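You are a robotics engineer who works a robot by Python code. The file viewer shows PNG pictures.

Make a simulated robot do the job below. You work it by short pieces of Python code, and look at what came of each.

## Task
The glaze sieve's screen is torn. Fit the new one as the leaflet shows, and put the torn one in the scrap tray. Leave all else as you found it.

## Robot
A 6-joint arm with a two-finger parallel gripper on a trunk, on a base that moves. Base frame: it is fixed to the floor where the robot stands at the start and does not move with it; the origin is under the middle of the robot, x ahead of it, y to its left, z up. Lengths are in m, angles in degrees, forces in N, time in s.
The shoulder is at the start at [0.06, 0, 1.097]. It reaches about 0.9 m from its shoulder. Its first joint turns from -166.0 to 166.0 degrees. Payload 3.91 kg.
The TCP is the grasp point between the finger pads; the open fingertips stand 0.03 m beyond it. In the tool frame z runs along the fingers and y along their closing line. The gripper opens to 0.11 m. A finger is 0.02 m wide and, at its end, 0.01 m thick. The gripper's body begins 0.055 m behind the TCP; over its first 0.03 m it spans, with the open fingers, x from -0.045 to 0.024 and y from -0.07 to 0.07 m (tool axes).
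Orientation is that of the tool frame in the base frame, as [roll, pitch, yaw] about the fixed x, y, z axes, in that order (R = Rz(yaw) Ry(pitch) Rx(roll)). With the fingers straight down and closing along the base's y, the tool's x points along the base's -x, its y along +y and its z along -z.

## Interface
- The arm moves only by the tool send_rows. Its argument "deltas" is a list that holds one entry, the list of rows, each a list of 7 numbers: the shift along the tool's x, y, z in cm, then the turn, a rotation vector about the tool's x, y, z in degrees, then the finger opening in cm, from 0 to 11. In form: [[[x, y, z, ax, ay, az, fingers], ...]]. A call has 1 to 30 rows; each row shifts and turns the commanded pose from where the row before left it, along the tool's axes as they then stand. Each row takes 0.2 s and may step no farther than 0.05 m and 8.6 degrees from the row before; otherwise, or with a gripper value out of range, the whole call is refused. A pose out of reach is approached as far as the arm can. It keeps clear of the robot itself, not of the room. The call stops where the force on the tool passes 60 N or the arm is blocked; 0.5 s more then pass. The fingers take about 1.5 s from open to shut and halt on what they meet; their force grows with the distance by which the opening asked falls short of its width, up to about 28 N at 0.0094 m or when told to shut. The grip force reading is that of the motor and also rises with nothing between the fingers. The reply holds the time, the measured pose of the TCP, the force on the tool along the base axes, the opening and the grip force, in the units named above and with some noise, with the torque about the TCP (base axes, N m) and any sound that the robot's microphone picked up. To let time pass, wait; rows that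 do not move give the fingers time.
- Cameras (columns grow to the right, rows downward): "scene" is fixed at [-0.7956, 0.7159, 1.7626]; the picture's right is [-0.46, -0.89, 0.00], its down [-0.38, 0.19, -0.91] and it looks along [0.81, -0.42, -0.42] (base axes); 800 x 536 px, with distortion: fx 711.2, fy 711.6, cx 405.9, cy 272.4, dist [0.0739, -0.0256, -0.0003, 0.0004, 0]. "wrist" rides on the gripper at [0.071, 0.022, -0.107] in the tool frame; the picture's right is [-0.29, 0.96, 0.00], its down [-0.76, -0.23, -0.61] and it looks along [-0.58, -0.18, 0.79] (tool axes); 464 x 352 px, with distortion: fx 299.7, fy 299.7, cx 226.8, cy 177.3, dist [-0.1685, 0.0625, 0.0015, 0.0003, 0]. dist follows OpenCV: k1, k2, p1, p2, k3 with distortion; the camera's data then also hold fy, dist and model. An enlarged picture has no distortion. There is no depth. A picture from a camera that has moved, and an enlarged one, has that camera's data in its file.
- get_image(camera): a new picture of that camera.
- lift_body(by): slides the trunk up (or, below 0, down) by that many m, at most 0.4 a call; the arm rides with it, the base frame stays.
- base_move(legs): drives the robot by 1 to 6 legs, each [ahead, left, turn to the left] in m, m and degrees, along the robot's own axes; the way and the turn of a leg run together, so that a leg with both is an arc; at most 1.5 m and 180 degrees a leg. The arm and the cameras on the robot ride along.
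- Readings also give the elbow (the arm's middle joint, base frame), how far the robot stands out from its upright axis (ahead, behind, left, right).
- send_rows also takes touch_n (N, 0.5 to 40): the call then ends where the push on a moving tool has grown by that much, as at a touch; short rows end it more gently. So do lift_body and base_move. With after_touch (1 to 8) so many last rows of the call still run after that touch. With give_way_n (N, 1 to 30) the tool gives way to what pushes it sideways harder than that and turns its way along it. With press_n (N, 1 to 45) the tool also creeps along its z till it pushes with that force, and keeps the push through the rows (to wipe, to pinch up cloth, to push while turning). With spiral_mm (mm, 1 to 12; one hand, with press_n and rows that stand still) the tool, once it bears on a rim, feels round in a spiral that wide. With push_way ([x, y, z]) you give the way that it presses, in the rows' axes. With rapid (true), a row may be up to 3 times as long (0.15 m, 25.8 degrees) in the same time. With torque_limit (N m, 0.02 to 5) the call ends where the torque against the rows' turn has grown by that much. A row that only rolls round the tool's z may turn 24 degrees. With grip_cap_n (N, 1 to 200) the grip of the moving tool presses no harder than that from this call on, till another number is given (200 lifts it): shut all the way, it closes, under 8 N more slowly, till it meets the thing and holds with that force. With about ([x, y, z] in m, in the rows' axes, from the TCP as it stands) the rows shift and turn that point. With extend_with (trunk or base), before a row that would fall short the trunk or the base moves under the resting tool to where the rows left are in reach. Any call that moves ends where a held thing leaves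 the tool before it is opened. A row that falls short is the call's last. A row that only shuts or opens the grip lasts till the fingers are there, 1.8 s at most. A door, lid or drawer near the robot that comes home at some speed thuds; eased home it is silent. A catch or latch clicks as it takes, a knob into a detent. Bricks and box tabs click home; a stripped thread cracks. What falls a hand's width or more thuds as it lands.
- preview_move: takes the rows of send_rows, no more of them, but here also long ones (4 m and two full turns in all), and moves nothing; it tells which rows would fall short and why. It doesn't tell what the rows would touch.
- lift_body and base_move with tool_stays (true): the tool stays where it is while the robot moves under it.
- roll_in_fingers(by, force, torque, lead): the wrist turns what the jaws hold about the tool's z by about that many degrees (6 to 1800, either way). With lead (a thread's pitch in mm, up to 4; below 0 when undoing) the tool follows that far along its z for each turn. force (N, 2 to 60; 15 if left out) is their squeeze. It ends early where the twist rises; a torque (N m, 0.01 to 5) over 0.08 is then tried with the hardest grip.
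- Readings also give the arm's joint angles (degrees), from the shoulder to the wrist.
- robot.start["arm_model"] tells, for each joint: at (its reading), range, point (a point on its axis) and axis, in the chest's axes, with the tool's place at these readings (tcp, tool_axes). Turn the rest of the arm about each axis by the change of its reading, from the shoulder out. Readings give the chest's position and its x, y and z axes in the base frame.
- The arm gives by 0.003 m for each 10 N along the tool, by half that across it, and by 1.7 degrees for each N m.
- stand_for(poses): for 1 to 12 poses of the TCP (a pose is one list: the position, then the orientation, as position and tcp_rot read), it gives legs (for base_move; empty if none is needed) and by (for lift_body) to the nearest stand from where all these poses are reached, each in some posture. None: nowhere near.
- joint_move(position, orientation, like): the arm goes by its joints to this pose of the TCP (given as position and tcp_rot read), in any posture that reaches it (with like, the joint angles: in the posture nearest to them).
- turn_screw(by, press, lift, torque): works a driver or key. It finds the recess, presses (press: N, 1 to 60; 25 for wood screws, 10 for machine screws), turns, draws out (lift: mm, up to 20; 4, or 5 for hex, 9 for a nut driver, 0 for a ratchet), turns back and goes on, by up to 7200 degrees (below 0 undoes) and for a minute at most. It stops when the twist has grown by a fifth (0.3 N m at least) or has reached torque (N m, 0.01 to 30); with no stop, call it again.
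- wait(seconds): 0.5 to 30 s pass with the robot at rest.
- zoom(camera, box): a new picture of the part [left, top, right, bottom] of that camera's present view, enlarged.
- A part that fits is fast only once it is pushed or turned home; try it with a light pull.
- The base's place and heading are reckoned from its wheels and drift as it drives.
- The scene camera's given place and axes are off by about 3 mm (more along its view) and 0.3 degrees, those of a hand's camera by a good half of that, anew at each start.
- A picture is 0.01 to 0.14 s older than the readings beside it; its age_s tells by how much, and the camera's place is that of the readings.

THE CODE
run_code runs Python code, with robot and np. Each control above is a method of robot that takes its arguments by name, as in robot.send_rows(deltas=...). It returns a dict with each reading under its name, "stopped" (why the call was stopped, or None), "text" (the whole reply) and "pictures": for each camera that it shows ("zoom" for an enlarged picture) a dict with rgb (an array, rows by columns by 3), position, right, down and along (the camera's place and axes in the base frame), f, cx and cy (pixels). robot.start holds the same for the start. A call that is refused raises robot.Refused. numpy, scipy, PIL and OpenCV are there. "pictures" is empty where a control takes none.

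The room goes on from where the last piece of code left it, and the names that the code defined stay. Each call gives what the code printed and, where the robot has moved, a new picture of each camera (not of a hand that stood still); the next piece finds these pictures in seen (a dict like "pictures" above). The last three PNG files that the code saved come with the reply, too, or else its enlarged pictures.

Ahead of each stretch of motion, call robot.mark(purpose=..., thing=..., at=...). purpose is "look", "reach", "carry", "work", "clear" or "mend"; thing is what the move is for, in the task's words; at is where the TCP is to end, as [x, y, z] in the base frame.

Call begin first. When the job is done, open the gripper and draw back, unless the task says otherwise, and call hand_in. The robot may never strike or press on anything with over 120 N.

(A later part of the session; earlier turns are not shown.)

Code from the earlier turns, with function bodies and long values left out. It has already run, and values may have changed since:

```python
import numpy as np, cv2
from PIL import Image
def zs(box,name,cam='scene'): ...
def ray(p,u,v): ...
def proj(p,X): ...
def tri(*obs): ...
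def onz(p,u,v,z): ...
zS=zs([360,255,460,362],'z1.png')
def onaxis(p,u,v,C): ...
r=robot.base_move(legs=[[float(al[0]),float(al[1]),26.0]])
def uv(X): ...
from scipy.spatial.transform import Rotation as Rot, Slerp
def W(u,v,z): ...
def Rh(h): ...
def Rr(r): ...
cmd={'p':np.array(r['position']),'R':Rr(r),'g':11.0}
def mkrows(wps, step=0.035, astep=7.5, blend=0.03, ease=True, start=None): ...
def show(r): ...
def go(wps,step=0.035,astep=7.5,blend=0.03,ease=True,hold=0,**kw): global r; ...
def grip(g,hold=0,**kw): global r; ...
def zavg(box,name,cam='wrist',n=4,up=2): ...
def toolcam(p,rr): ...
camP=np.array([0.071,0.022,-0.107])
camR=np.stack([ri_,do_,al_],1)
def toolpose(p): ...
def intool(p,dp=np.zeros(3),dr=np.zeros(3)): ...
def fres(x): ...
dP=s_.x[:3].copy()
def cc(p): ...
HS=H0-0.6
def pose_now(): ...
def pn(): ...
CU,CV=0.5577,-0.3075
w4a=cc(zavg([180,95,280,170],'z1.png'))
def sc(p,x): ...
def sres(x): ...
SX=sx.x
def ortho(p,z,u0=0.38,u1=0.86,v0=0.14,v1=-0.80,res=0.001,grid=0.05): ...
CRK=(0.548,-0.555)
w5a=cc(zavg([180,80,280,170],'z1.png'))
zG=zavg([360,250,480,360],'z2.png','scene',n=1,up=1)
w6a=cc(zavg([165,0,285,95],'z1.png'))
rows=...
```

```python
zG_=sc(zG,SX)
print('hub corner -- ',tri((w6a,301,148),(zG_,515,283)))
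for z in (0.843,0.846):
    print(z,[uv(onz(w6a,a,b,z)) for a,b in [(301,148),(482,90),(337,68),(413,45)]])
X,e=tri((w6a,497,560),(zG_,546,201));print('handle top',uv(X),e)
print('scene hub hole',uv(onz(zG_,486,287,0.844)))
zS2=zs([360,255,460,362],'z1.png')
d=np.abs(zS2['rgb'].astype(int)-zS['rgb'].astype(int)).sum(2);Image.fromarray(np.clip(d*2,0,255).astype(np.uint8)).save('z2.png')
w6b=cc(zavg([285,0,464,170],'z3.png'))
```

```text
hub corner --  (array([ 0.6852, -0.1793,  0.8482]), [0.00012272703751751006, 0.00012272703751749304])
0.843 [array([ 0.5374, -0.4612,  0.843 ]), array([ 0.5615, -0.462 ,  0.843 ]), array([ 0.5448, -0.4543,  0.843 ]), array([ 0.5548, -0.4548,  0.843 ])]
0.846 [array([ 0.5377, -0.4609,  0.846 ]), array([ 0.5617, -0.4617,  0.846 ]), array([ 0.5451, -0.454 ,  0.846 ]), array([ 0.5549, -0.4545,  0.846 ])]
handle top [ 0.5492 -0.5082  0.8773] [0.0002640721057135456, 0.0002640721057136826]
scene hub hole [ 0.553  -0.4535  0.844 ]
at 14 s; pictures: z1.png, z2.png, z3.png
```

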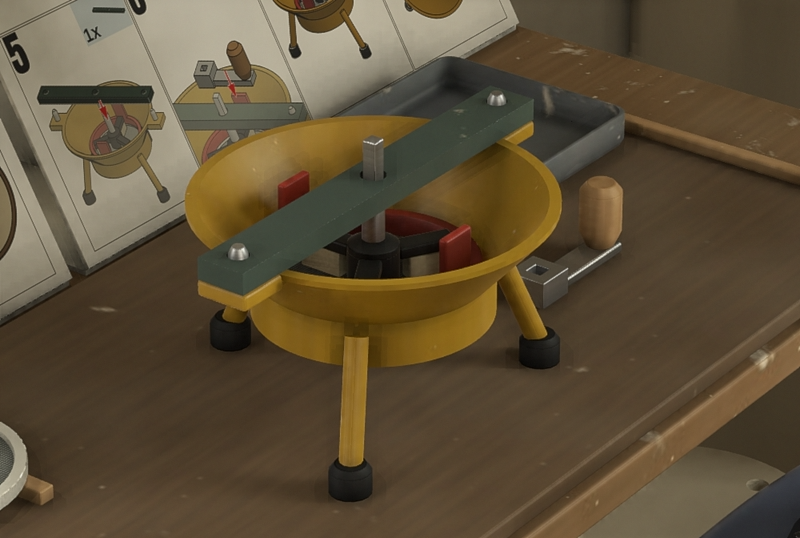

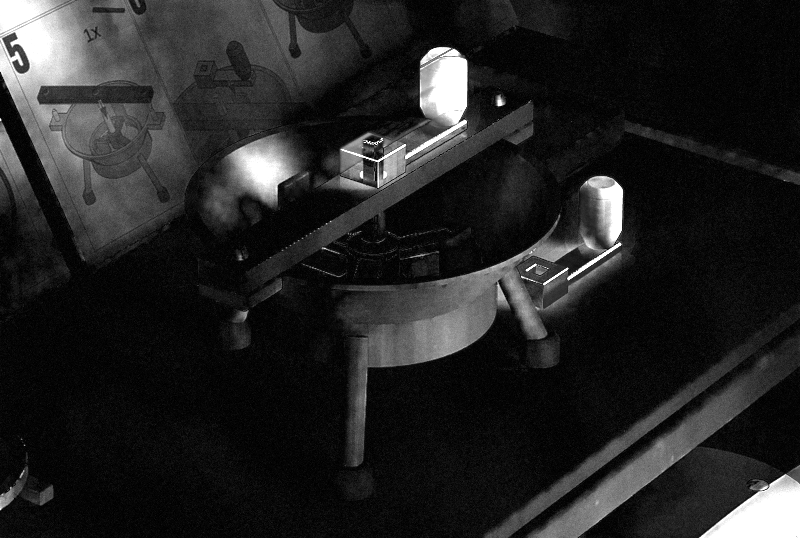

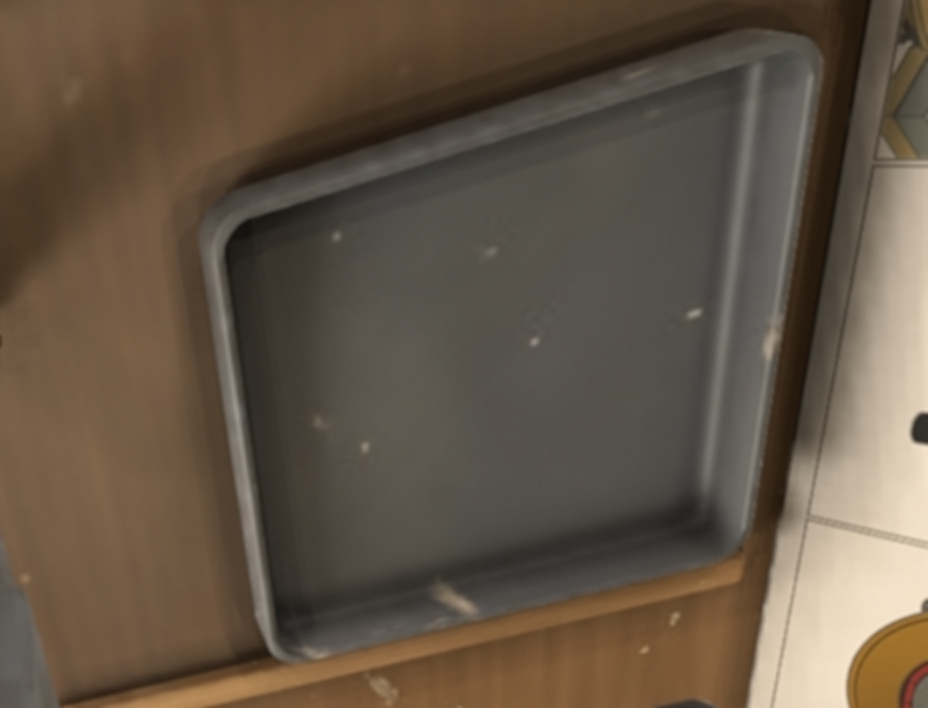

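```python
def go(wps,step=0.035,astep=7.5,blend=0.03,ease=True,hold=0,**kw):
    global r
    rows,poses=mkrows(wps,step,astep,blend,ease)
    rows+= [[0,0,0,0,0,0,rows[-1][6]]]*hold
    assert len(rows)<=30,len(rows)
    r=robot.send_rows(deltas=[rows],**kw)
    if r['stopped']:
        t,Rt,e=pose_now()
        cmd['p']=(np.array(r['position'])+t)/2;cmd['R']=Rot.from_matrix([Rr(r),Rt]).mean().as_matrix();cmd['g']=wps[-1][2]
    else:
        cmd['p'],cmd['R'],cmd['g']=np.array(wps[-1][0],float),wps[-1][1],wps[-1][2]
    show(r)
    if r['stopped'] and 'touch_n' not in kw: raise RuntimeError('stopped')
    if r['stopped'] and 'left the tool' in r['stopped']: raise RuntimeError('lost')
    return r
def show(r):
    print('t',r['time_s'],'uvz',uv(np.array(r['position'])),'rot',r['tcp_rot'],'F',r['contact_force'],'M',r['moment'],'gap',r['finger_gap'],'gf',r['grip_force'],'| cmd',uv(cmd['p']))
    ex=[l for l in r['text'].split('\n') if l.split(':')[0] not in ('time_s','position','tcp_rot','contact_force','moment','finger_gap','grip_force','joint angles','elbow','trunk travel left (down, up)','robot x, y, heading','stands out','chest position','chest axes',"joints allow a turn about the tool's z of")]
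    if ex: print('   ',ex)
def rel(p):
    # picture whose camera is placed by the commanded tool pose (no pose noise)
    q=dict(p);Rc=cmd['R']@camR;q['position']=cmd['p']+cmd['R']@(camP+dP);q['right'],q['down'],q['along']=Rc.T;return q
robot.mark(purpose='reach',thing="glaze sieve's bridge",at=W(CU,CV,0.978).tolist())
go([(W(CU,CV,1.027),Rh(HS),4.5),(W(CU,CV,1.0),Rh(HS),4.5)],blend=0.015);pn()
w7a=zavg([150,0,310,190],'z1.png')
```

```text
t 16.0 uvz [ 0.5571 -0.3056  0.9993] rot [179.9, -0.1, 115.2] F [-0.2, 0.5, 0.6] M [0.01, 0.02, -0.01] gap 0.0454 gf 0.0 | cmd [ 0.5577 -0.3075  1.    ]
pose [ 0.5543 -0.307   1.0006] tilt u,v deg [-0.08 -0.04] heading -64.7 tip [ 0.5543 -0.307   0.9706]
at 16 s; pictures: scene, wrist, z1.png
```

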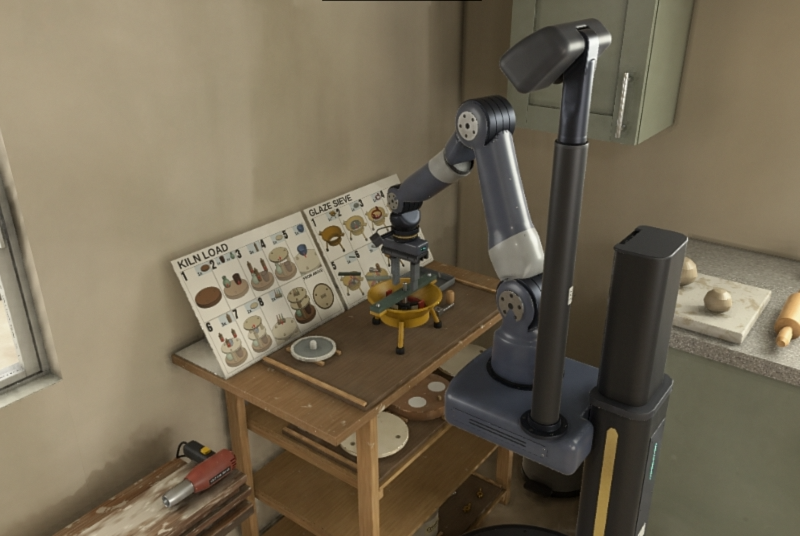

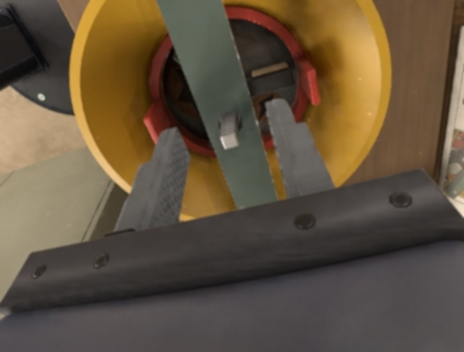

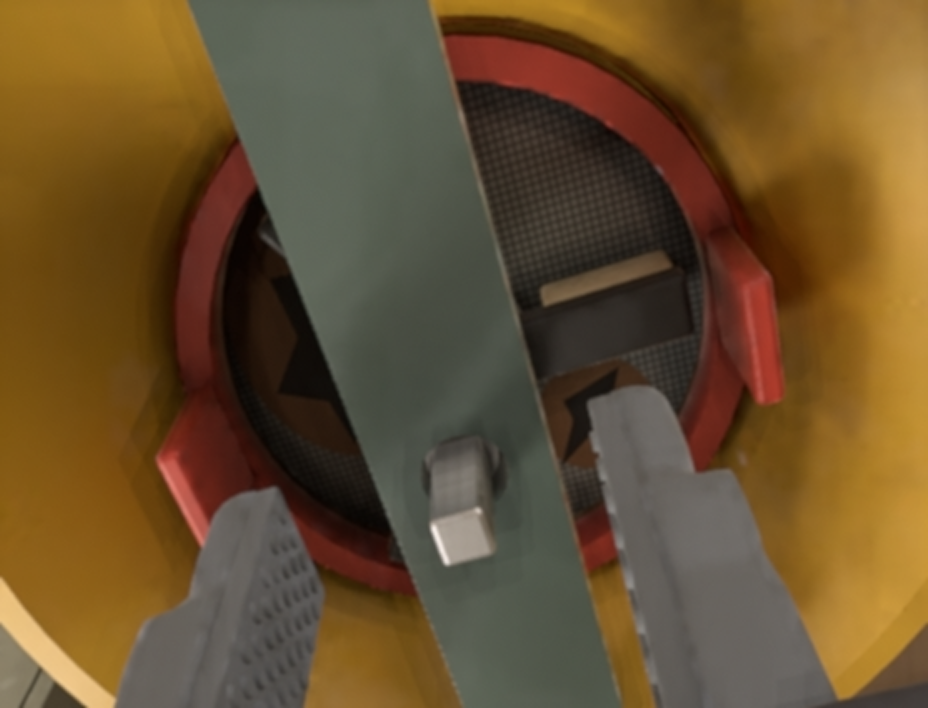

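```python
q=rel(w7a)
for z in (0.958,0.960):
    L=[uv(onz(q,a,b,z)) for a,b in [(189,0),(462,707)]];R_=[uv(onz(q,a,b,z)) for a,b in [(430,0),(620,707)]]
    print(z,L,R_)
    print('mid at CV',np.interp(CV,[L[1][1],L[0][1]],[L[1][0],L[0][0]]),np.interp(CV,[R_[1][1],R_[0][1]],[R_[1][0],R_[0][0]]))
    print('hole',uv(onz(q,422,472,z)),uv(onz(q,504,464,z)))
print('shaft top',uv(onz(q,464,536,0.9795)))
```

```text
0.958 [array([ 0.5466, -0.2383,  0.958 ]), array([ 0.5452, -0.3551,  0.958 ])] [array([ 0.5745, -0.2471,  0.958 ]), array([ 0.5733, -0.364 ,  0.958 ])]
mid at CV 0.5457321778381 0.5739028194672009
hole [ 0.5534 -0.3069  0.958 ] [ 0.5662 -0.3095  0.958 ]
0.96 [array([ 0.547 , -0.2383,  0.96  ]), array([ 0.5456, -0.3535,  0.96  ])] [array([ 0.5746, -0.247 ,  0.96  ]), array([ 0.5734, -0.3623,  0.96  ])]
mid at CV 0.5461907273129791 0.573987150040073
hole [ 0.5538 -0.306   0.96  ] [ 0.5664 -0.3085  0.96  ]
shaft top [ 0.5599 -0.308   0.9795]
at 16 s; pictures: none, as the robot has not moved
```

```python
CU,CV=0.5599,-0.3080
go([(W(CU,CV,0.9765),Rh(HS),3.8)],step=0.012)
grip(0.0,hold=1);pn()
bridge_on=dict(p=cmd['p'].copy(),R=cmd['R'].copy())
w8a=zavg([150,0,310,190],'z1.png')
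zG=zavg([360,255,460,330],'z2.png','scene',n=1,up=1)
```

```text
t 16.8 uvz [ 0.5598 -0.3067  0.9758] rot [-180.0, -0.1, 115.2] F [-0.9, 0.4, 0.0] M [0.0, 0.0, -0.03] gap 0.0384 gf 0.0 | cmd [ 0.5599 -0.308   0.9765]
t 17.8 uvz [ 0.5588 -0.3068  0.9764] rot [-180.0, -0.1, 115.2] F [-0.6, 1.0, 0.8] M [0.03, -0.01, 0.0] gap 0.0278 gf 28.4 | cmd [ 0.5599 -0.308   0.9765]
    ['mean force: [-0.31, -0.06, 0.08]']
pose [ 0.558  -0.3076  0.9782] tilt u,v deg [-0.12  0.01] heading -64.74 tip [ 0.558  -0.3076  0.9482]
at 18 s; pictures: scene, wrist, z1.png, z2.png
```

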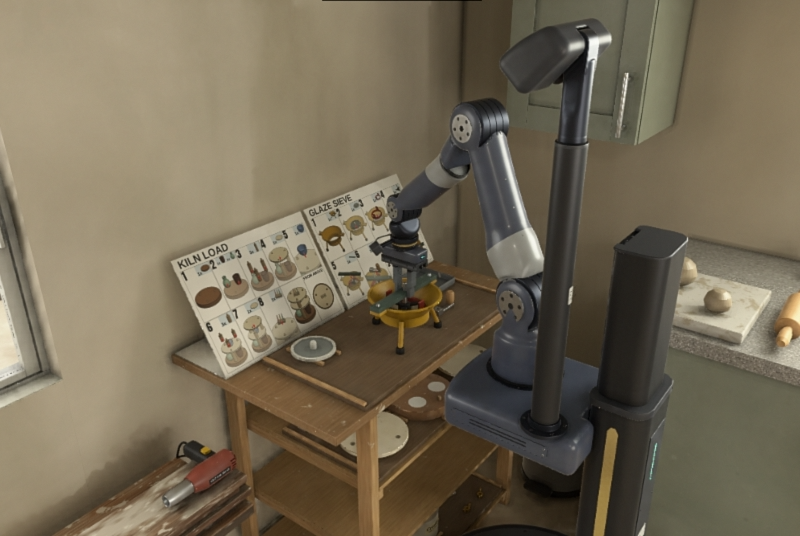

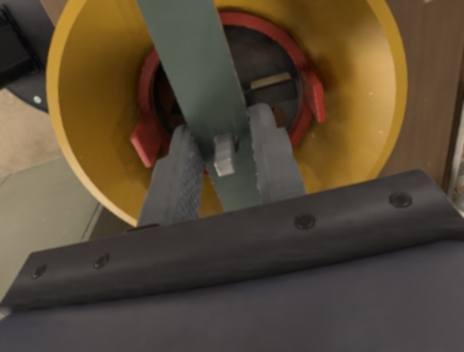

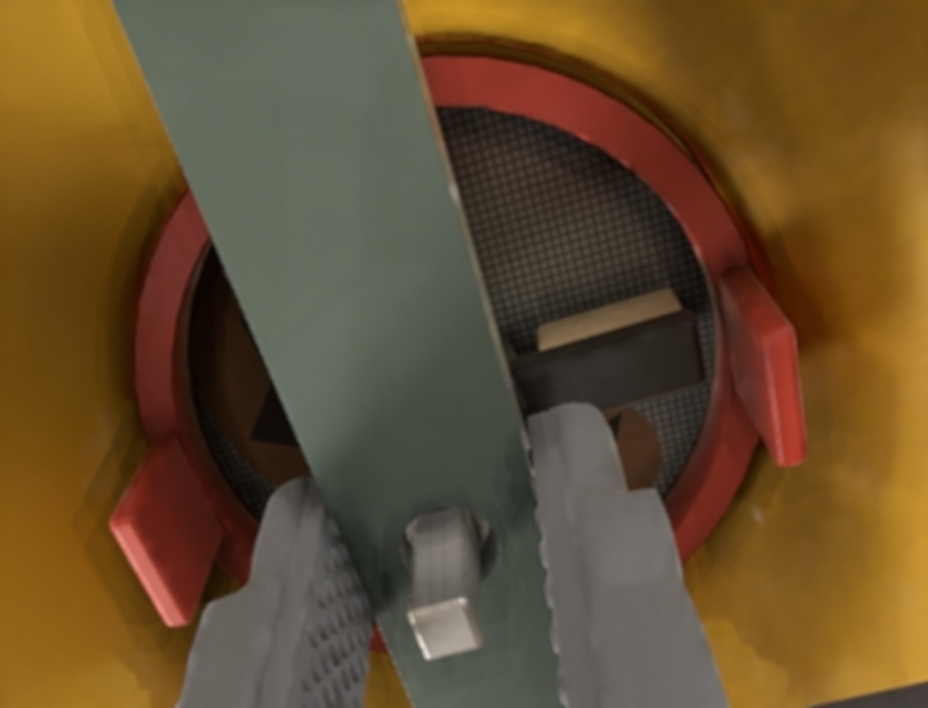

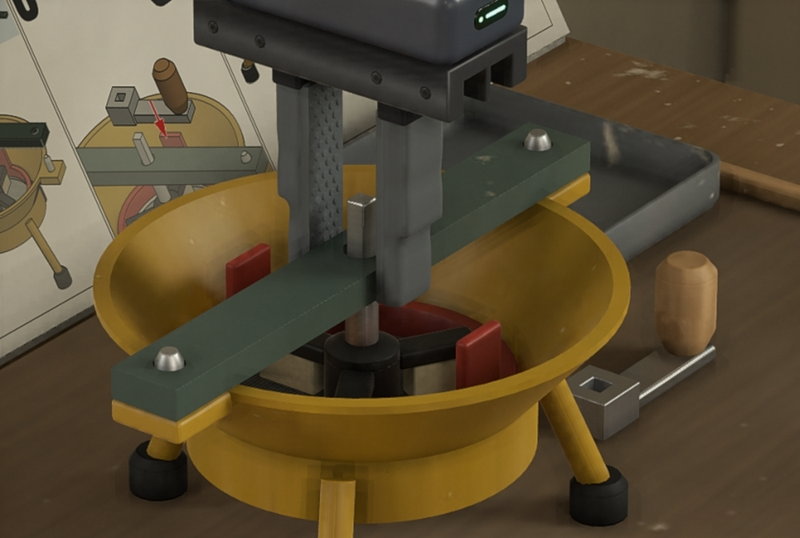

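```python
BRG=(0.470,-0.510)
robot.mark(purpose='carry',thing="glaze sieve's bridge",at=W(*BRG,0.861).tolist())
go([(W(CU,CV,1.023),Rh(HS),0)],step=0.012,touch_n=9);pn()
w9a=zavg([150,0,310,190],'z1.png')
zG=zavg([360,250,460,330],'z2.png','scene',n=1,up=1)
```

```text
t 18.8 uvz [ 0.5589 -0.3069  0.9761] rot [-180.0, -0.1, 115.2] F [0.8, -0.3, 1.0] M [0.0, 0.01, -0.04] gap 0.0278 gf 28.2 | cmd [ 0.5585 -0.3074  0.977 ]
    ['heard: pop', "stopped in row 2: the force on the tool changed by as much as was asked; the commanded pose now lies on the row's line, as far along as the tool got"]
pose [ 0.5582 -0.3078  0.9779] tilt u,v deg [-0.11  0.01] heading -64.79 tip [ 0.5581 -0.3078  0.9479]
at 19 s; pictures: scene, wrist, z1.png, z2.png
```

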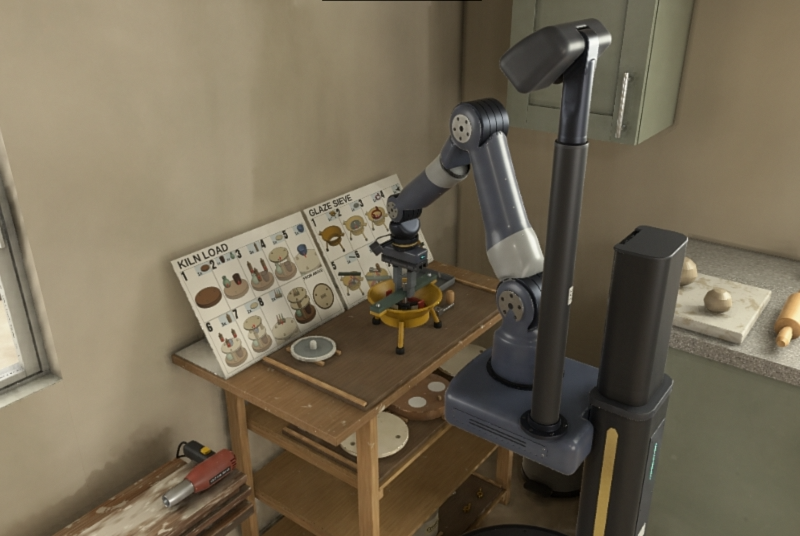

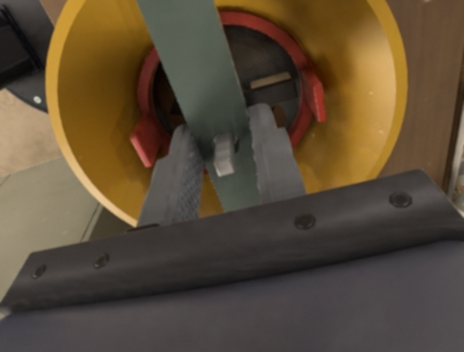

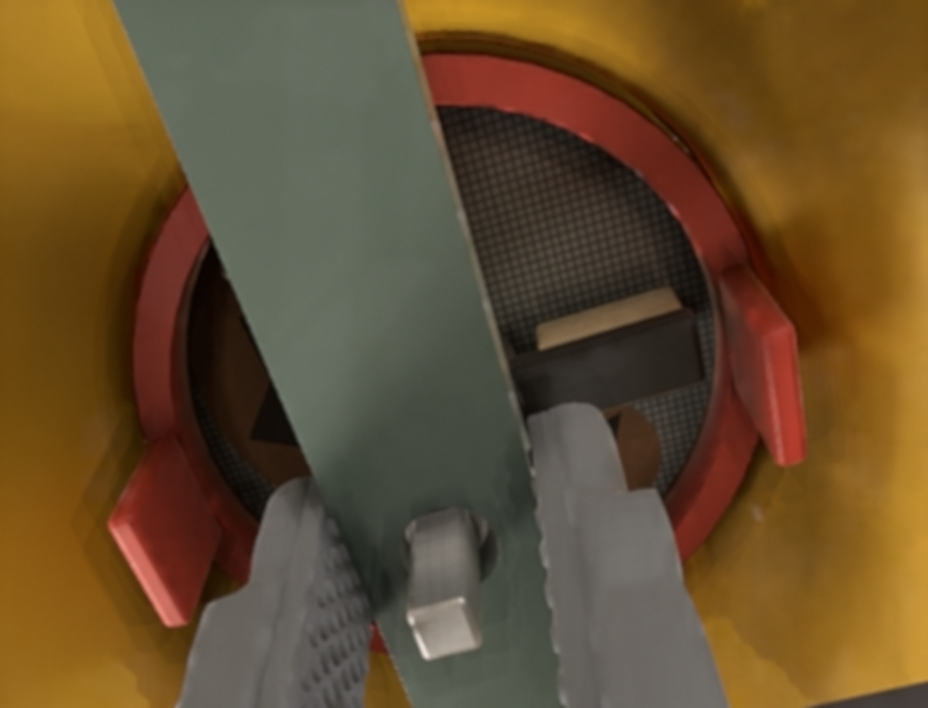

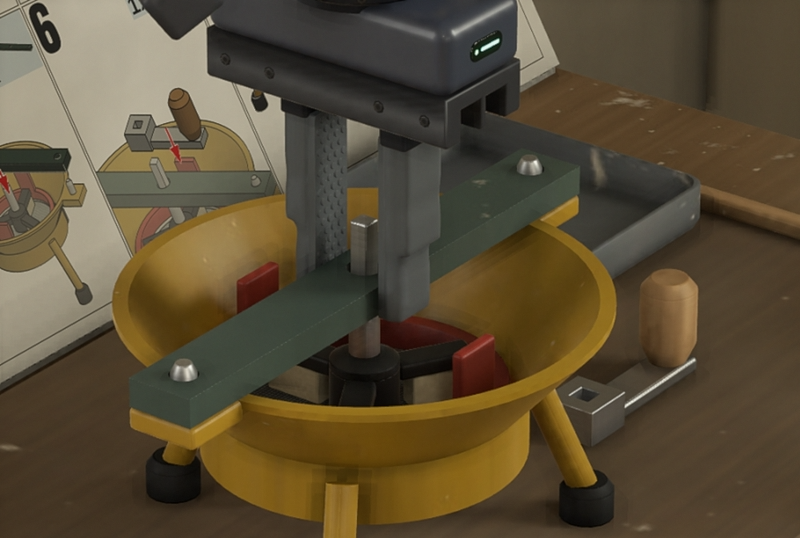

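```python
cmd['p']=W(CU,CV,0.9767);cmd['R']=Rh(HS)
def go(wps,step=0.035,astep=7.5,blend=0.03,ease=True,hold=0,**kw):
    global r
    rows,poses=mkrows(wps,step,astep,blend,ease)
    rows+= [[0,0,0,0,0,0,rows[-1][6]]]*hold
    assert len(rows)<=30,len(rows)
    p0=cmd['p'].copy();R0=cmd['R'].copy()
    r=robot.send_rows(deltas=[rows],**kw)
    if r['stopped']:
        t,Rt,e=pose_now();m=(np.array(r['position'])+t)/2
        if "row's line" in r['stopped']:
            P=[p0]+[q[0] for q in poses];best=None
            for i in range(len(poses)):
                d=P[i+1]-P[i];f=np.clip((m-P[i])@d/max(d@d,1e-12),0,1);x=P[i]+f*d;e=np.linalg.norm(x-m)
                if best is None or e<best[0]:best=(e,x,poses[i][1])
            cmd['p'],cmd['R']=best[1],best[2]
        else:
            cmd['p']=m;cmd['R']=Rot.from_matrix([Rr(r),Rt]).mean().as_matrix()
        cmd['g']=wps[-1][2]
    else:
        cmd['p'],cmd['R'],cmd['g']=np.array(wps[-1][0],float),wps[-1][1],wps[-1][2]
    show(r)
    if r['stopped'] and 'touch_n' not in kw: raise RuntimeError('stopped')
    if r['stopped'] and 'left the tool' in r['stopped']: raise RuntimeError('lost')
    return r
go([(W(CU,CV,1.023),Rh(HS),0)],step=0.012,touch_n=16);pn()
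w9a=zavg([150,0,310,190],'z1.png')
zG=zavg([360,250,460,330],'z2.png','scene',n=1,up=1)
```

```text
t 21.1 uvz [ 0.5598 -0.3078  1.0225] rot [-180.0, -0.1, 115.2] F [0.6, -0.3, -2.2] M [-0.03, 0.02, 0.06] gap 0.0278 gf 27.8 | cmd [ 0.5599 -0.308   1.023 ]
pose [ 0.5577 -0.3087  1.0236] tilt u,v deg [-0.15  0.03] heading -64.85 tip [ 0.5576 -0.3087  0.9936]
at 21 s; pictures: scene, wrist, z1.png, z2.png
```

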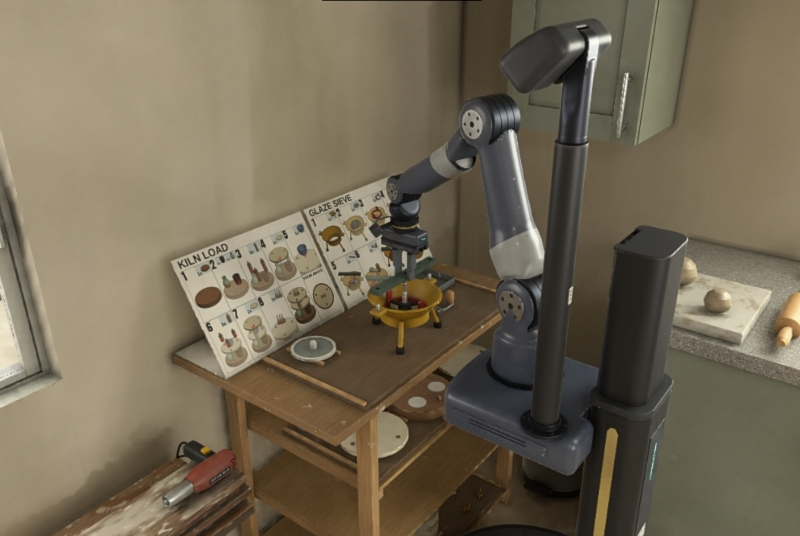

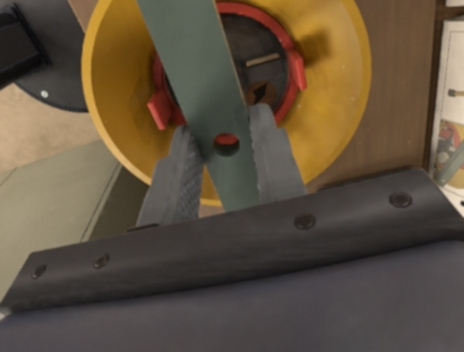

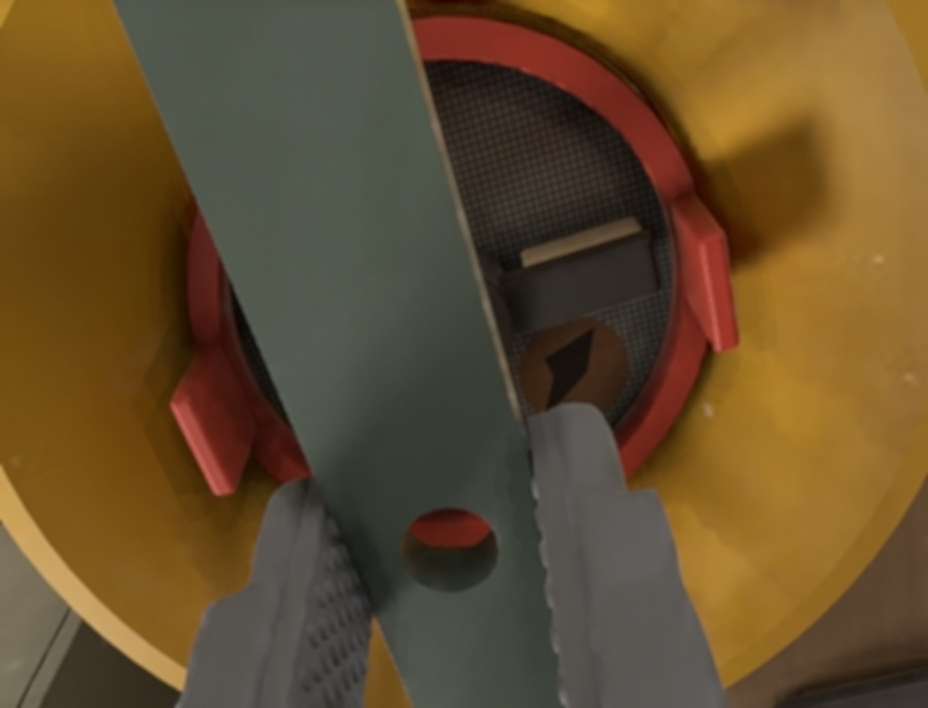

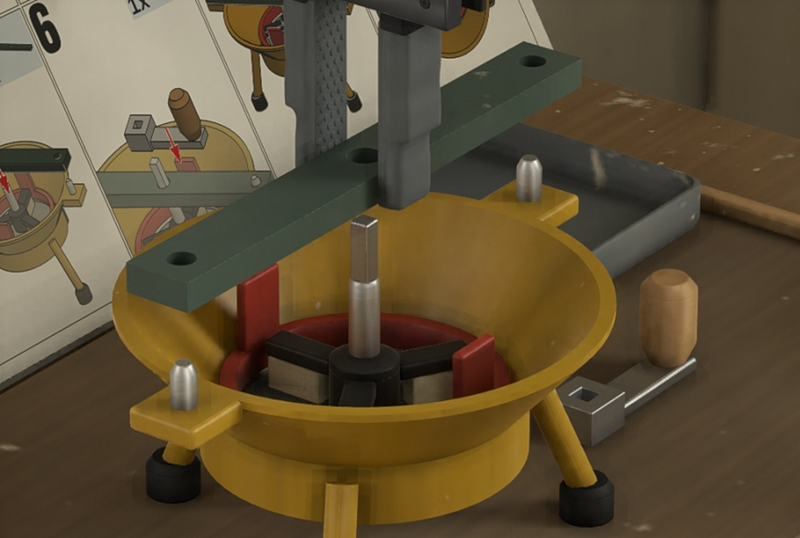

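```python
go([(W(*BRG,1.025),Rh(HS),0),(W(*BRG,0.872),Rh(HS),0)],blend=0.045,step=0.03)
go([(W(*BRG,0.853),Rh(HS),0)],step=0.003,ease=False,touch_n=3);pn()
w10a=zavg([150,0,310,190],'z1.png')
zG=zavg([400,260,520,370],'z2.png','scene',n=1,up=1)
```

```text
t 24.1 uvz [ 0.4697 -0.5094  0.8704] rot [-180.0, -0.1, 115.2] F [-0.6, 0.6, -1.5] M [-0.02, -0.01, 0.03] gap 0.0278 gf 28.2 | cmd [ 0.47  -0.51   0.872]
t 25.7 uvz [ 0.4687 -0.5079  0.8619] rot [-180.0, -0.1, 115.2] F [-0.2, -0.1, -1.0] M [-0.02, 0.0, -0.05] gap 0.0278 gf 28.3 | cmd [ 0.47   -0.51    0.8623]
    ["stopped in row 5: the force on the tool changed by as much as was asked; the commanded pose now lies on the row's line, as far along as the tool got"]
pose [ 0.4688 -0.5089  0.8626] tilt u,v deg [-0.13  0.03] heading -64.69 tip [ 0.4688 -0.5088  0.8326]
at 26 s; pictures: scene, wrist, z1.png, z2.png
```

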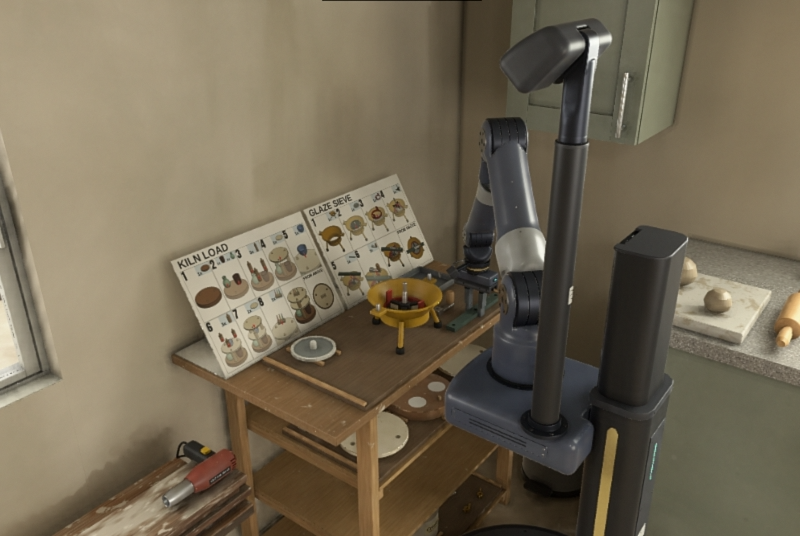

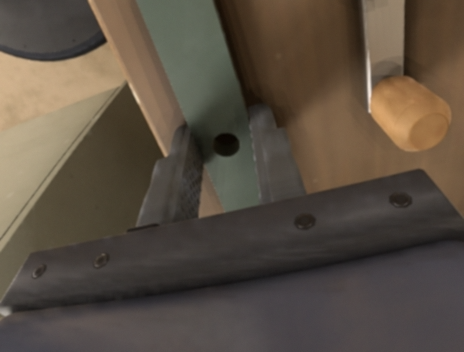

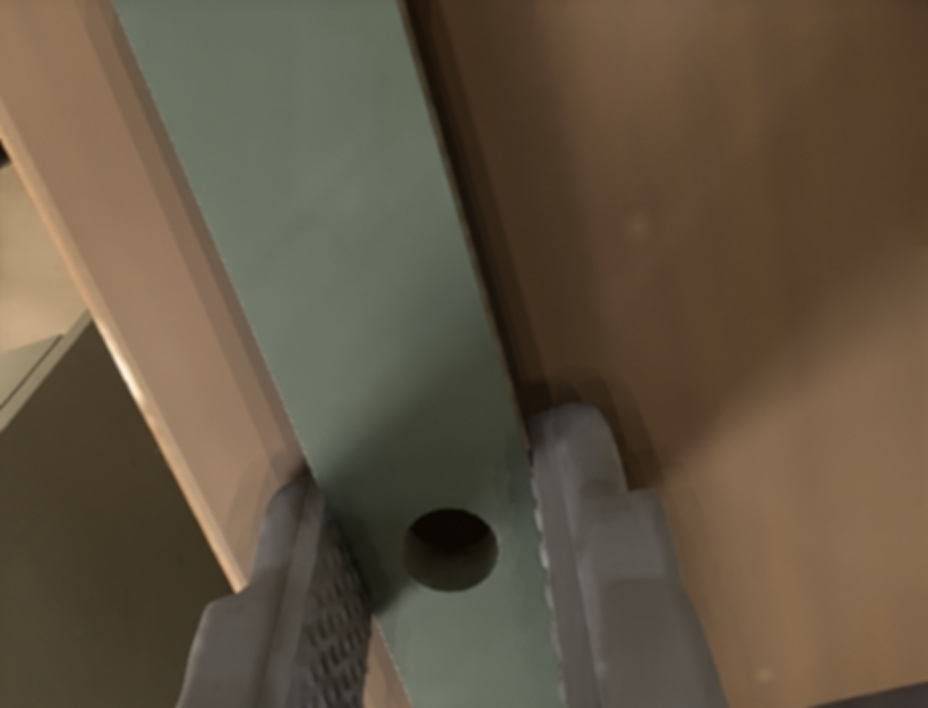

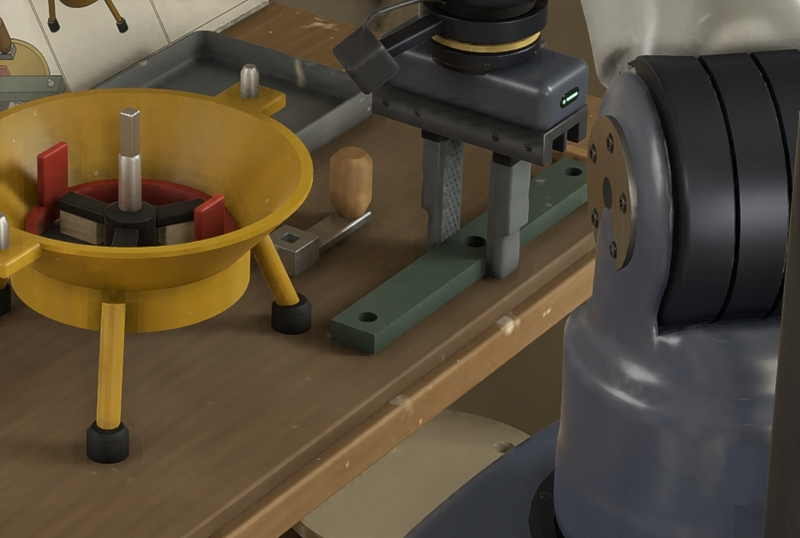

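```python
bridge_park=dict(p=cmd['p'].copy(),R=cmd['R'].copy())
robot.mark(purpose='clear',thing="glaze sieve's bridge",at=W(*BRG,0.93).tolist())
grip(4.0)
robot.mark(purpose='reach',thing="glaze sieve's brush",at=W(CU,CV,0.96).tolist())
go([(W(*BRG,1.035),Rh(HS),4.0),(W(CU,CV,1.035),Rh(HS),4.0),(W(CU,CV,1.01),Rh(HS),4.0)],blend=0.06);pn()
w11=zavg([130,0,330,170],'z1.png');w11r=rel(w11)
zG=zavg([360,250,500,350],'z2.png','scene',n=1,up=1)
```

```text
t 26.3 uvz [ 0.4686 -0.5077  0.8619] rot [179.9, -0.1, 115.2] F [0.6, -0.6, 1.7] M [-0.03, -0.05, -0.01] gap 0.0396 gf 0.0 | cmd [ 0.47   -0.51    0.8623]
    ['mean force: [-0.16, -0.43, 0.36]']
t 29.3 uvz [ 0.5614 -0.3077  1.0089] rot [-180.0, -0.1, 115.2] F [-0.8, 0.3, -0.3] M [-0.03, -0.01, -0.02] gap 0.0396 gf 0.1 | cmd [ 0.5599 -0.308   1.01  ]
pose [ 0.5592 -0.3084  1.0086] tilt u,v deg [-0.26 -0.  ] heading -64.78 tip [ 0.5591 -0.3084  0.9786]
at 29 s; pictures: scene, wrist, z1.png, z2.png
```

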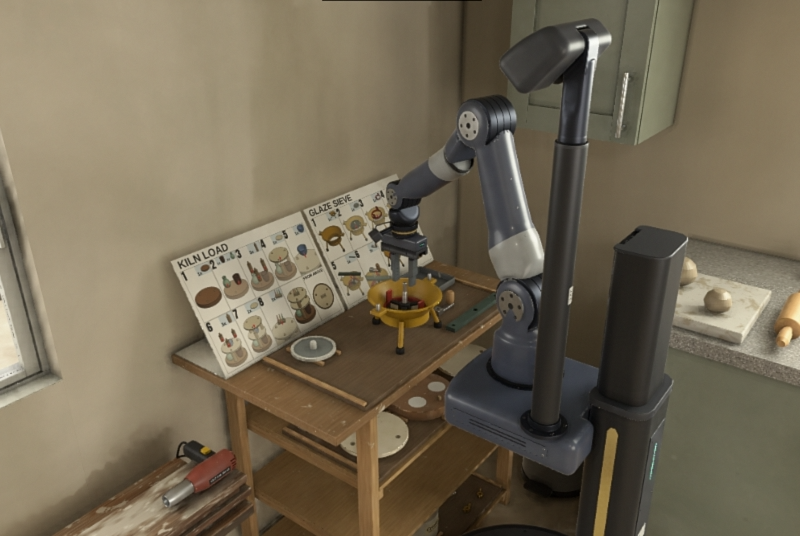

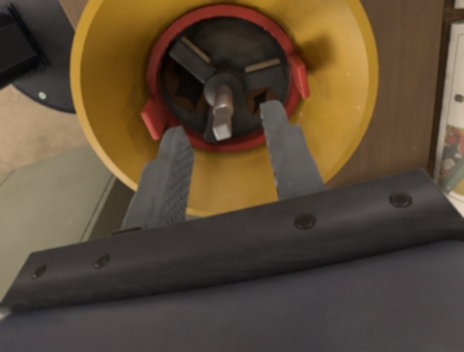

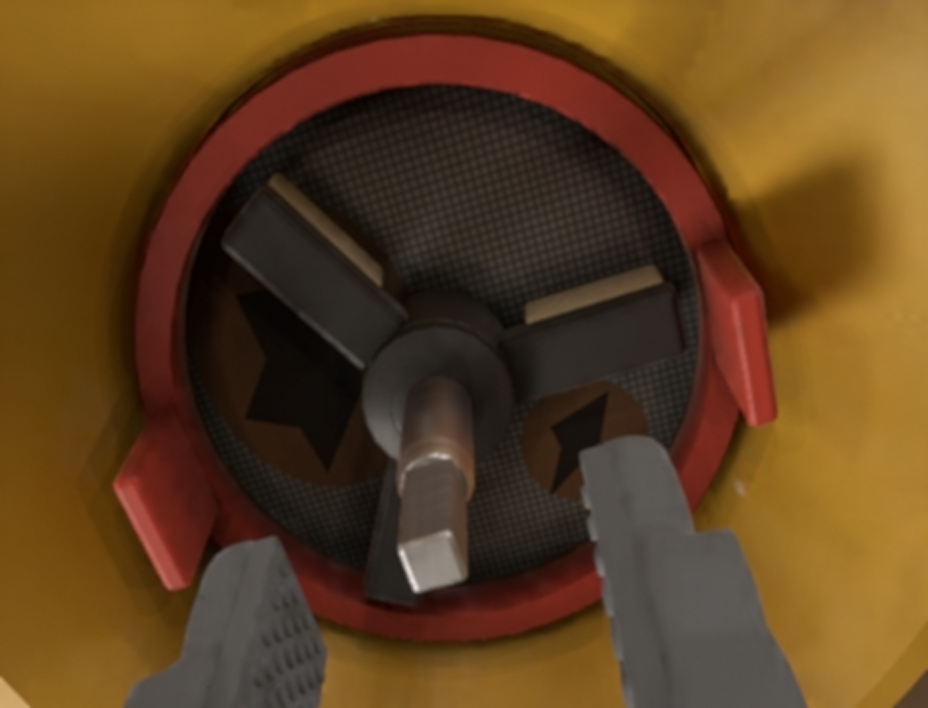

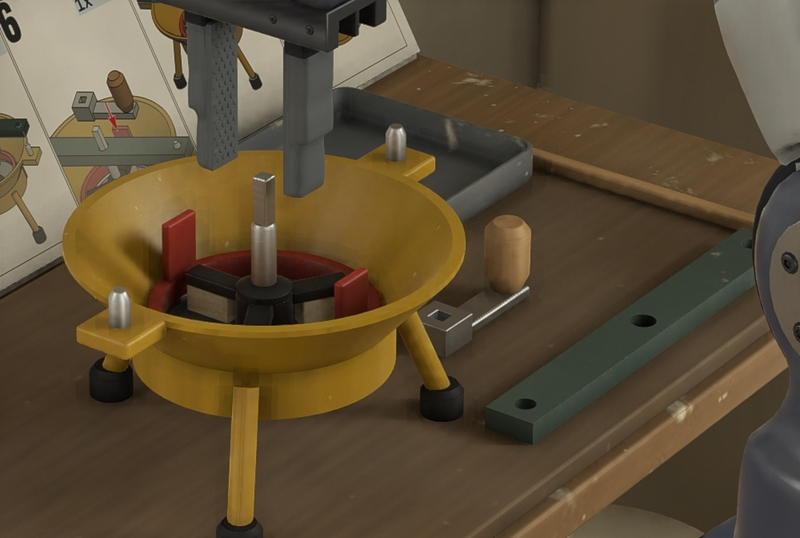

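```python
q=w11r
S=onz(q,433,561,0.9795);print('shaft top',uv(S))
print('hub top',uv(onaxis(q,437,398,S)),'round top',uv(onaxis(q,436,488,S)))
def circfit(q,pts,z):
    P=np.array([uv(onz(q,a,b,z))[:2] for a,b in pts]);A=np.c_[2*P,np.ones(len(P))];s=np.linalg.lstsq(A,(P**2).sum(1),rcond=None)[0]
    R=np.sqrt(s[2]+s[0]**2+s[1]**2);return s[:2],R,np.abs(np.linalg.norm(P-s[:2],axis=1)-R).max()
for z in (0.895,0.9,0.905,0.91):
    print(z,'ring outer',circfit(q,[(440,33),(137,330),(460,640),(230,128),(660,130),(680,530),(330,615)],z))
zG_=sc(zG,SX)
print('far tab corners',tri((q,750,293),(zG_,166,221)),tri((q,765,421),(zG_,192,210)))
for n,a,b in [('far v+',(750,293),(166,221)),('far v-',(765,421),(192,210)),('near v+',(123,484),(338,283)),('near v-',(175,586),(366,269))]:
    X,e=tri((q,*a),(zG_,*b));print(n,uv(X),np.round(e,4))
print('arm end',[uv(onz(q,a,b,0.917)) for a,b in [(672,288),(682,350),(222,243),(265,190)]])
```

```text
shaft top [ 0.558  -0.3077  0.9795]
hub top [ 0.558  -0.3077  0.9202] round top [ 0.5582 -0.3078  0.9567]
0.895 ring outer (array([ 0.5569, -0.3149]), np.float64(0.05934410182212496), np.float64(0.0005787222958552052))
0.9 ring outer (array([ 0.5575, -0.3131]), np.float64(0.058013472517471396), np.float64(0.0005657460299337419))
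0.905 ring outer (array([ 0.5581, -0.3113]), np.float64(0.05668284321281769), np.float64(0.0005527697640120705))
0.91 ring outer (array([ 0.5587, -0.3096]), np.float64(0.055352213908165845), np.float64(0.0005397934980912802))
far tab corners (array([ 0.6786, -0.0021,  0.9438]), [0.00046370641855864313, 0.0004637064185584639]) (array([ 0.6878, -0.0212,  0.9413]), [2.7823552024894454e-06, 2.7823552025363067e-06])
far v+ [ 0.6095 -0.2983  0.9438] [0.0005 0.0005]
far v- [ 0.6095 -0.3195  0.9413] [0. 0.]
near v+ [ 0.5073 -0.2978  0.9423] [0.0002 0.0002]
near v- [ 0.5063 -0.3186  0.9411] [0. 0.]
arm end [array([ 0.6015, -0.3027,  0.917 ]), array([ 0.6011, -0.3136,  0.917 ]), array([ 0.5318, -0.2731,  0.917 ]), array([ 0.5418, -0.2677,  0.917 ])]
at 29 s; pictures: none, as the robot has not moved
```

```python
CU,CV=0.5582,-0.3077
go([(W(CU,CV,0.957),Rh(HS),2.4)],step=0.018)
w12=zavg([150,20,310,200],'z1.png');q=rel(w12)
```

```text
t 31.3 uvz [ 0.5578 -0.3068  0.9558] rot [-179.9, 0.3, 115.2] F [0.2, -0.3, -0.7] M [-0.05, 0.03, -0.01] gap 0.024 gf 0.1 | cmd [ 0.5582 -0.3077  0.957 ]
at 31 s; pictures: scene, wrist, z1.png
```

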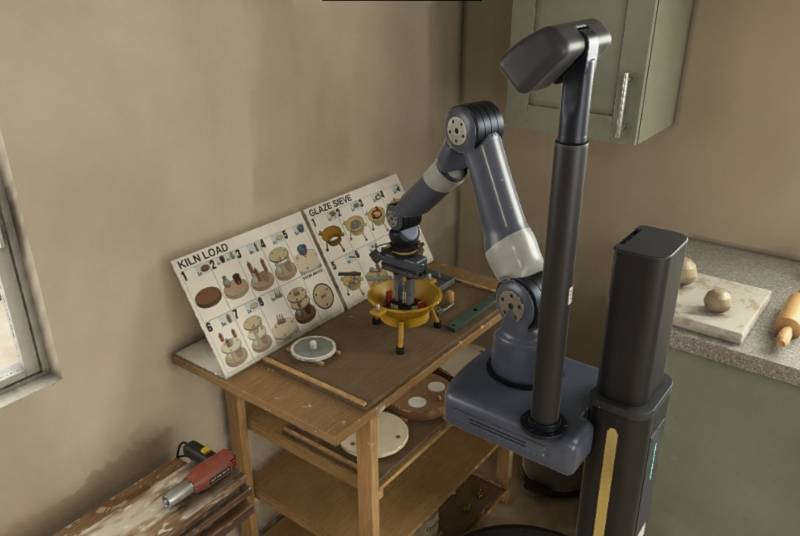

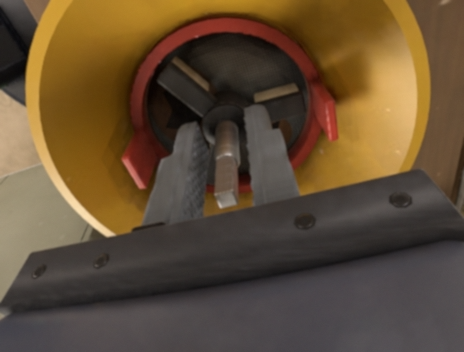

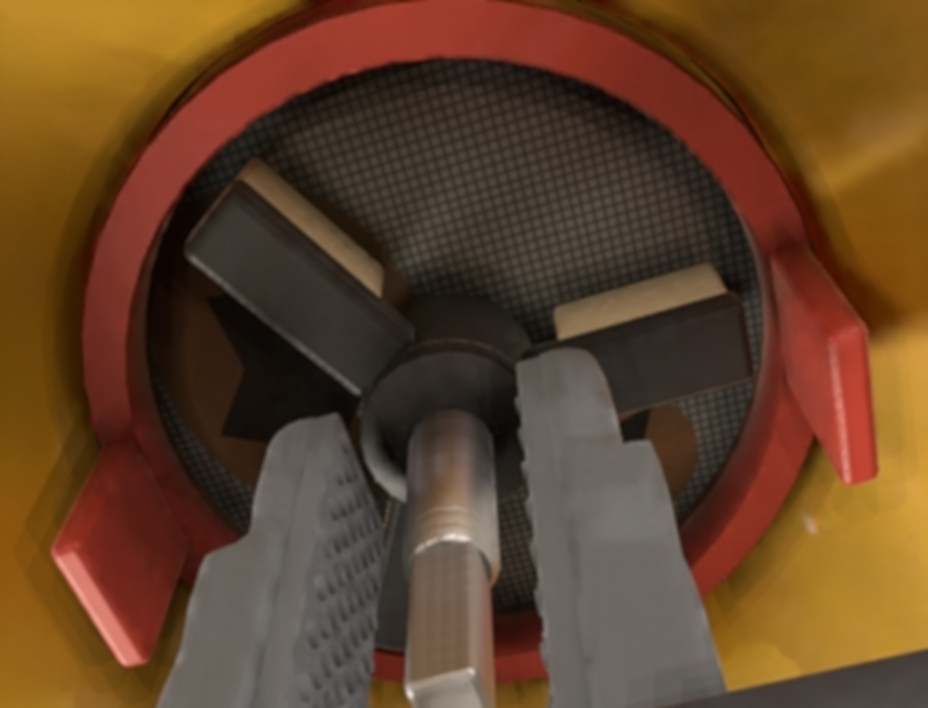

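```python
print('round top',uv(onz(q,456,575,0.9567)),'hub',uv(onz(q,449,428,0.9202)))
grip(0.0,hold=1)
brush_on=dict(p=cmd['p'].copy(),R=cmd['R'].copy())
w13=zavg([150,20,310,200],'z1.png')
BRS=(0.700,-0.228)
robot.mark(purpose='carry',thing="glaze sieve's brush",at=W(*BRS,0.895).tolist())
go([(W(CU,CV,0.987),Rh(HS),0)],step=0.012,touch_n=14);pn()
w14=zavg([150,20,310,200],'z2.png')
zG=zavg([360,250,460,330],'z3.png','scene',n=1,up=1)
```

```text
round top [ 0.5592 -0.3081  0.9567] hub [ 0.5585 -0.3075  0.9202]
t 32.0 uvz [ 0.5574 -0.3062  0.9572] rot [179.9, 0.1, 115.2] F [-0.6, 0.5, -0.2] M [0.02, -0.02, -0.01] gap 0.0111 gf 27.2 | cmd [ 0.5582 -0.3077  0.957 ]
    ['mean force: [-0.03, -0.07, -0.21]']
t 33.6 uvz [ 0.5577 -0.3074  0.9861] rot [179.9, 0.0, 115.2] F [-0.6, -0.1, 0.1] M [0.02, 0.0, 0.02] gap 0.0111 gf 28.0 | cmd [ 0.5582 -0.3077  0.987 ]
pose [ 0.5564 -0.3063  0.9873] tilt u,v deg [ 0.15 -0.04] heading -64.81 tip [ 0.5565 -0.3063  0.9573]
at 34 s; pictures: scene, wrist, z1.png, z2.png, z3.png
```

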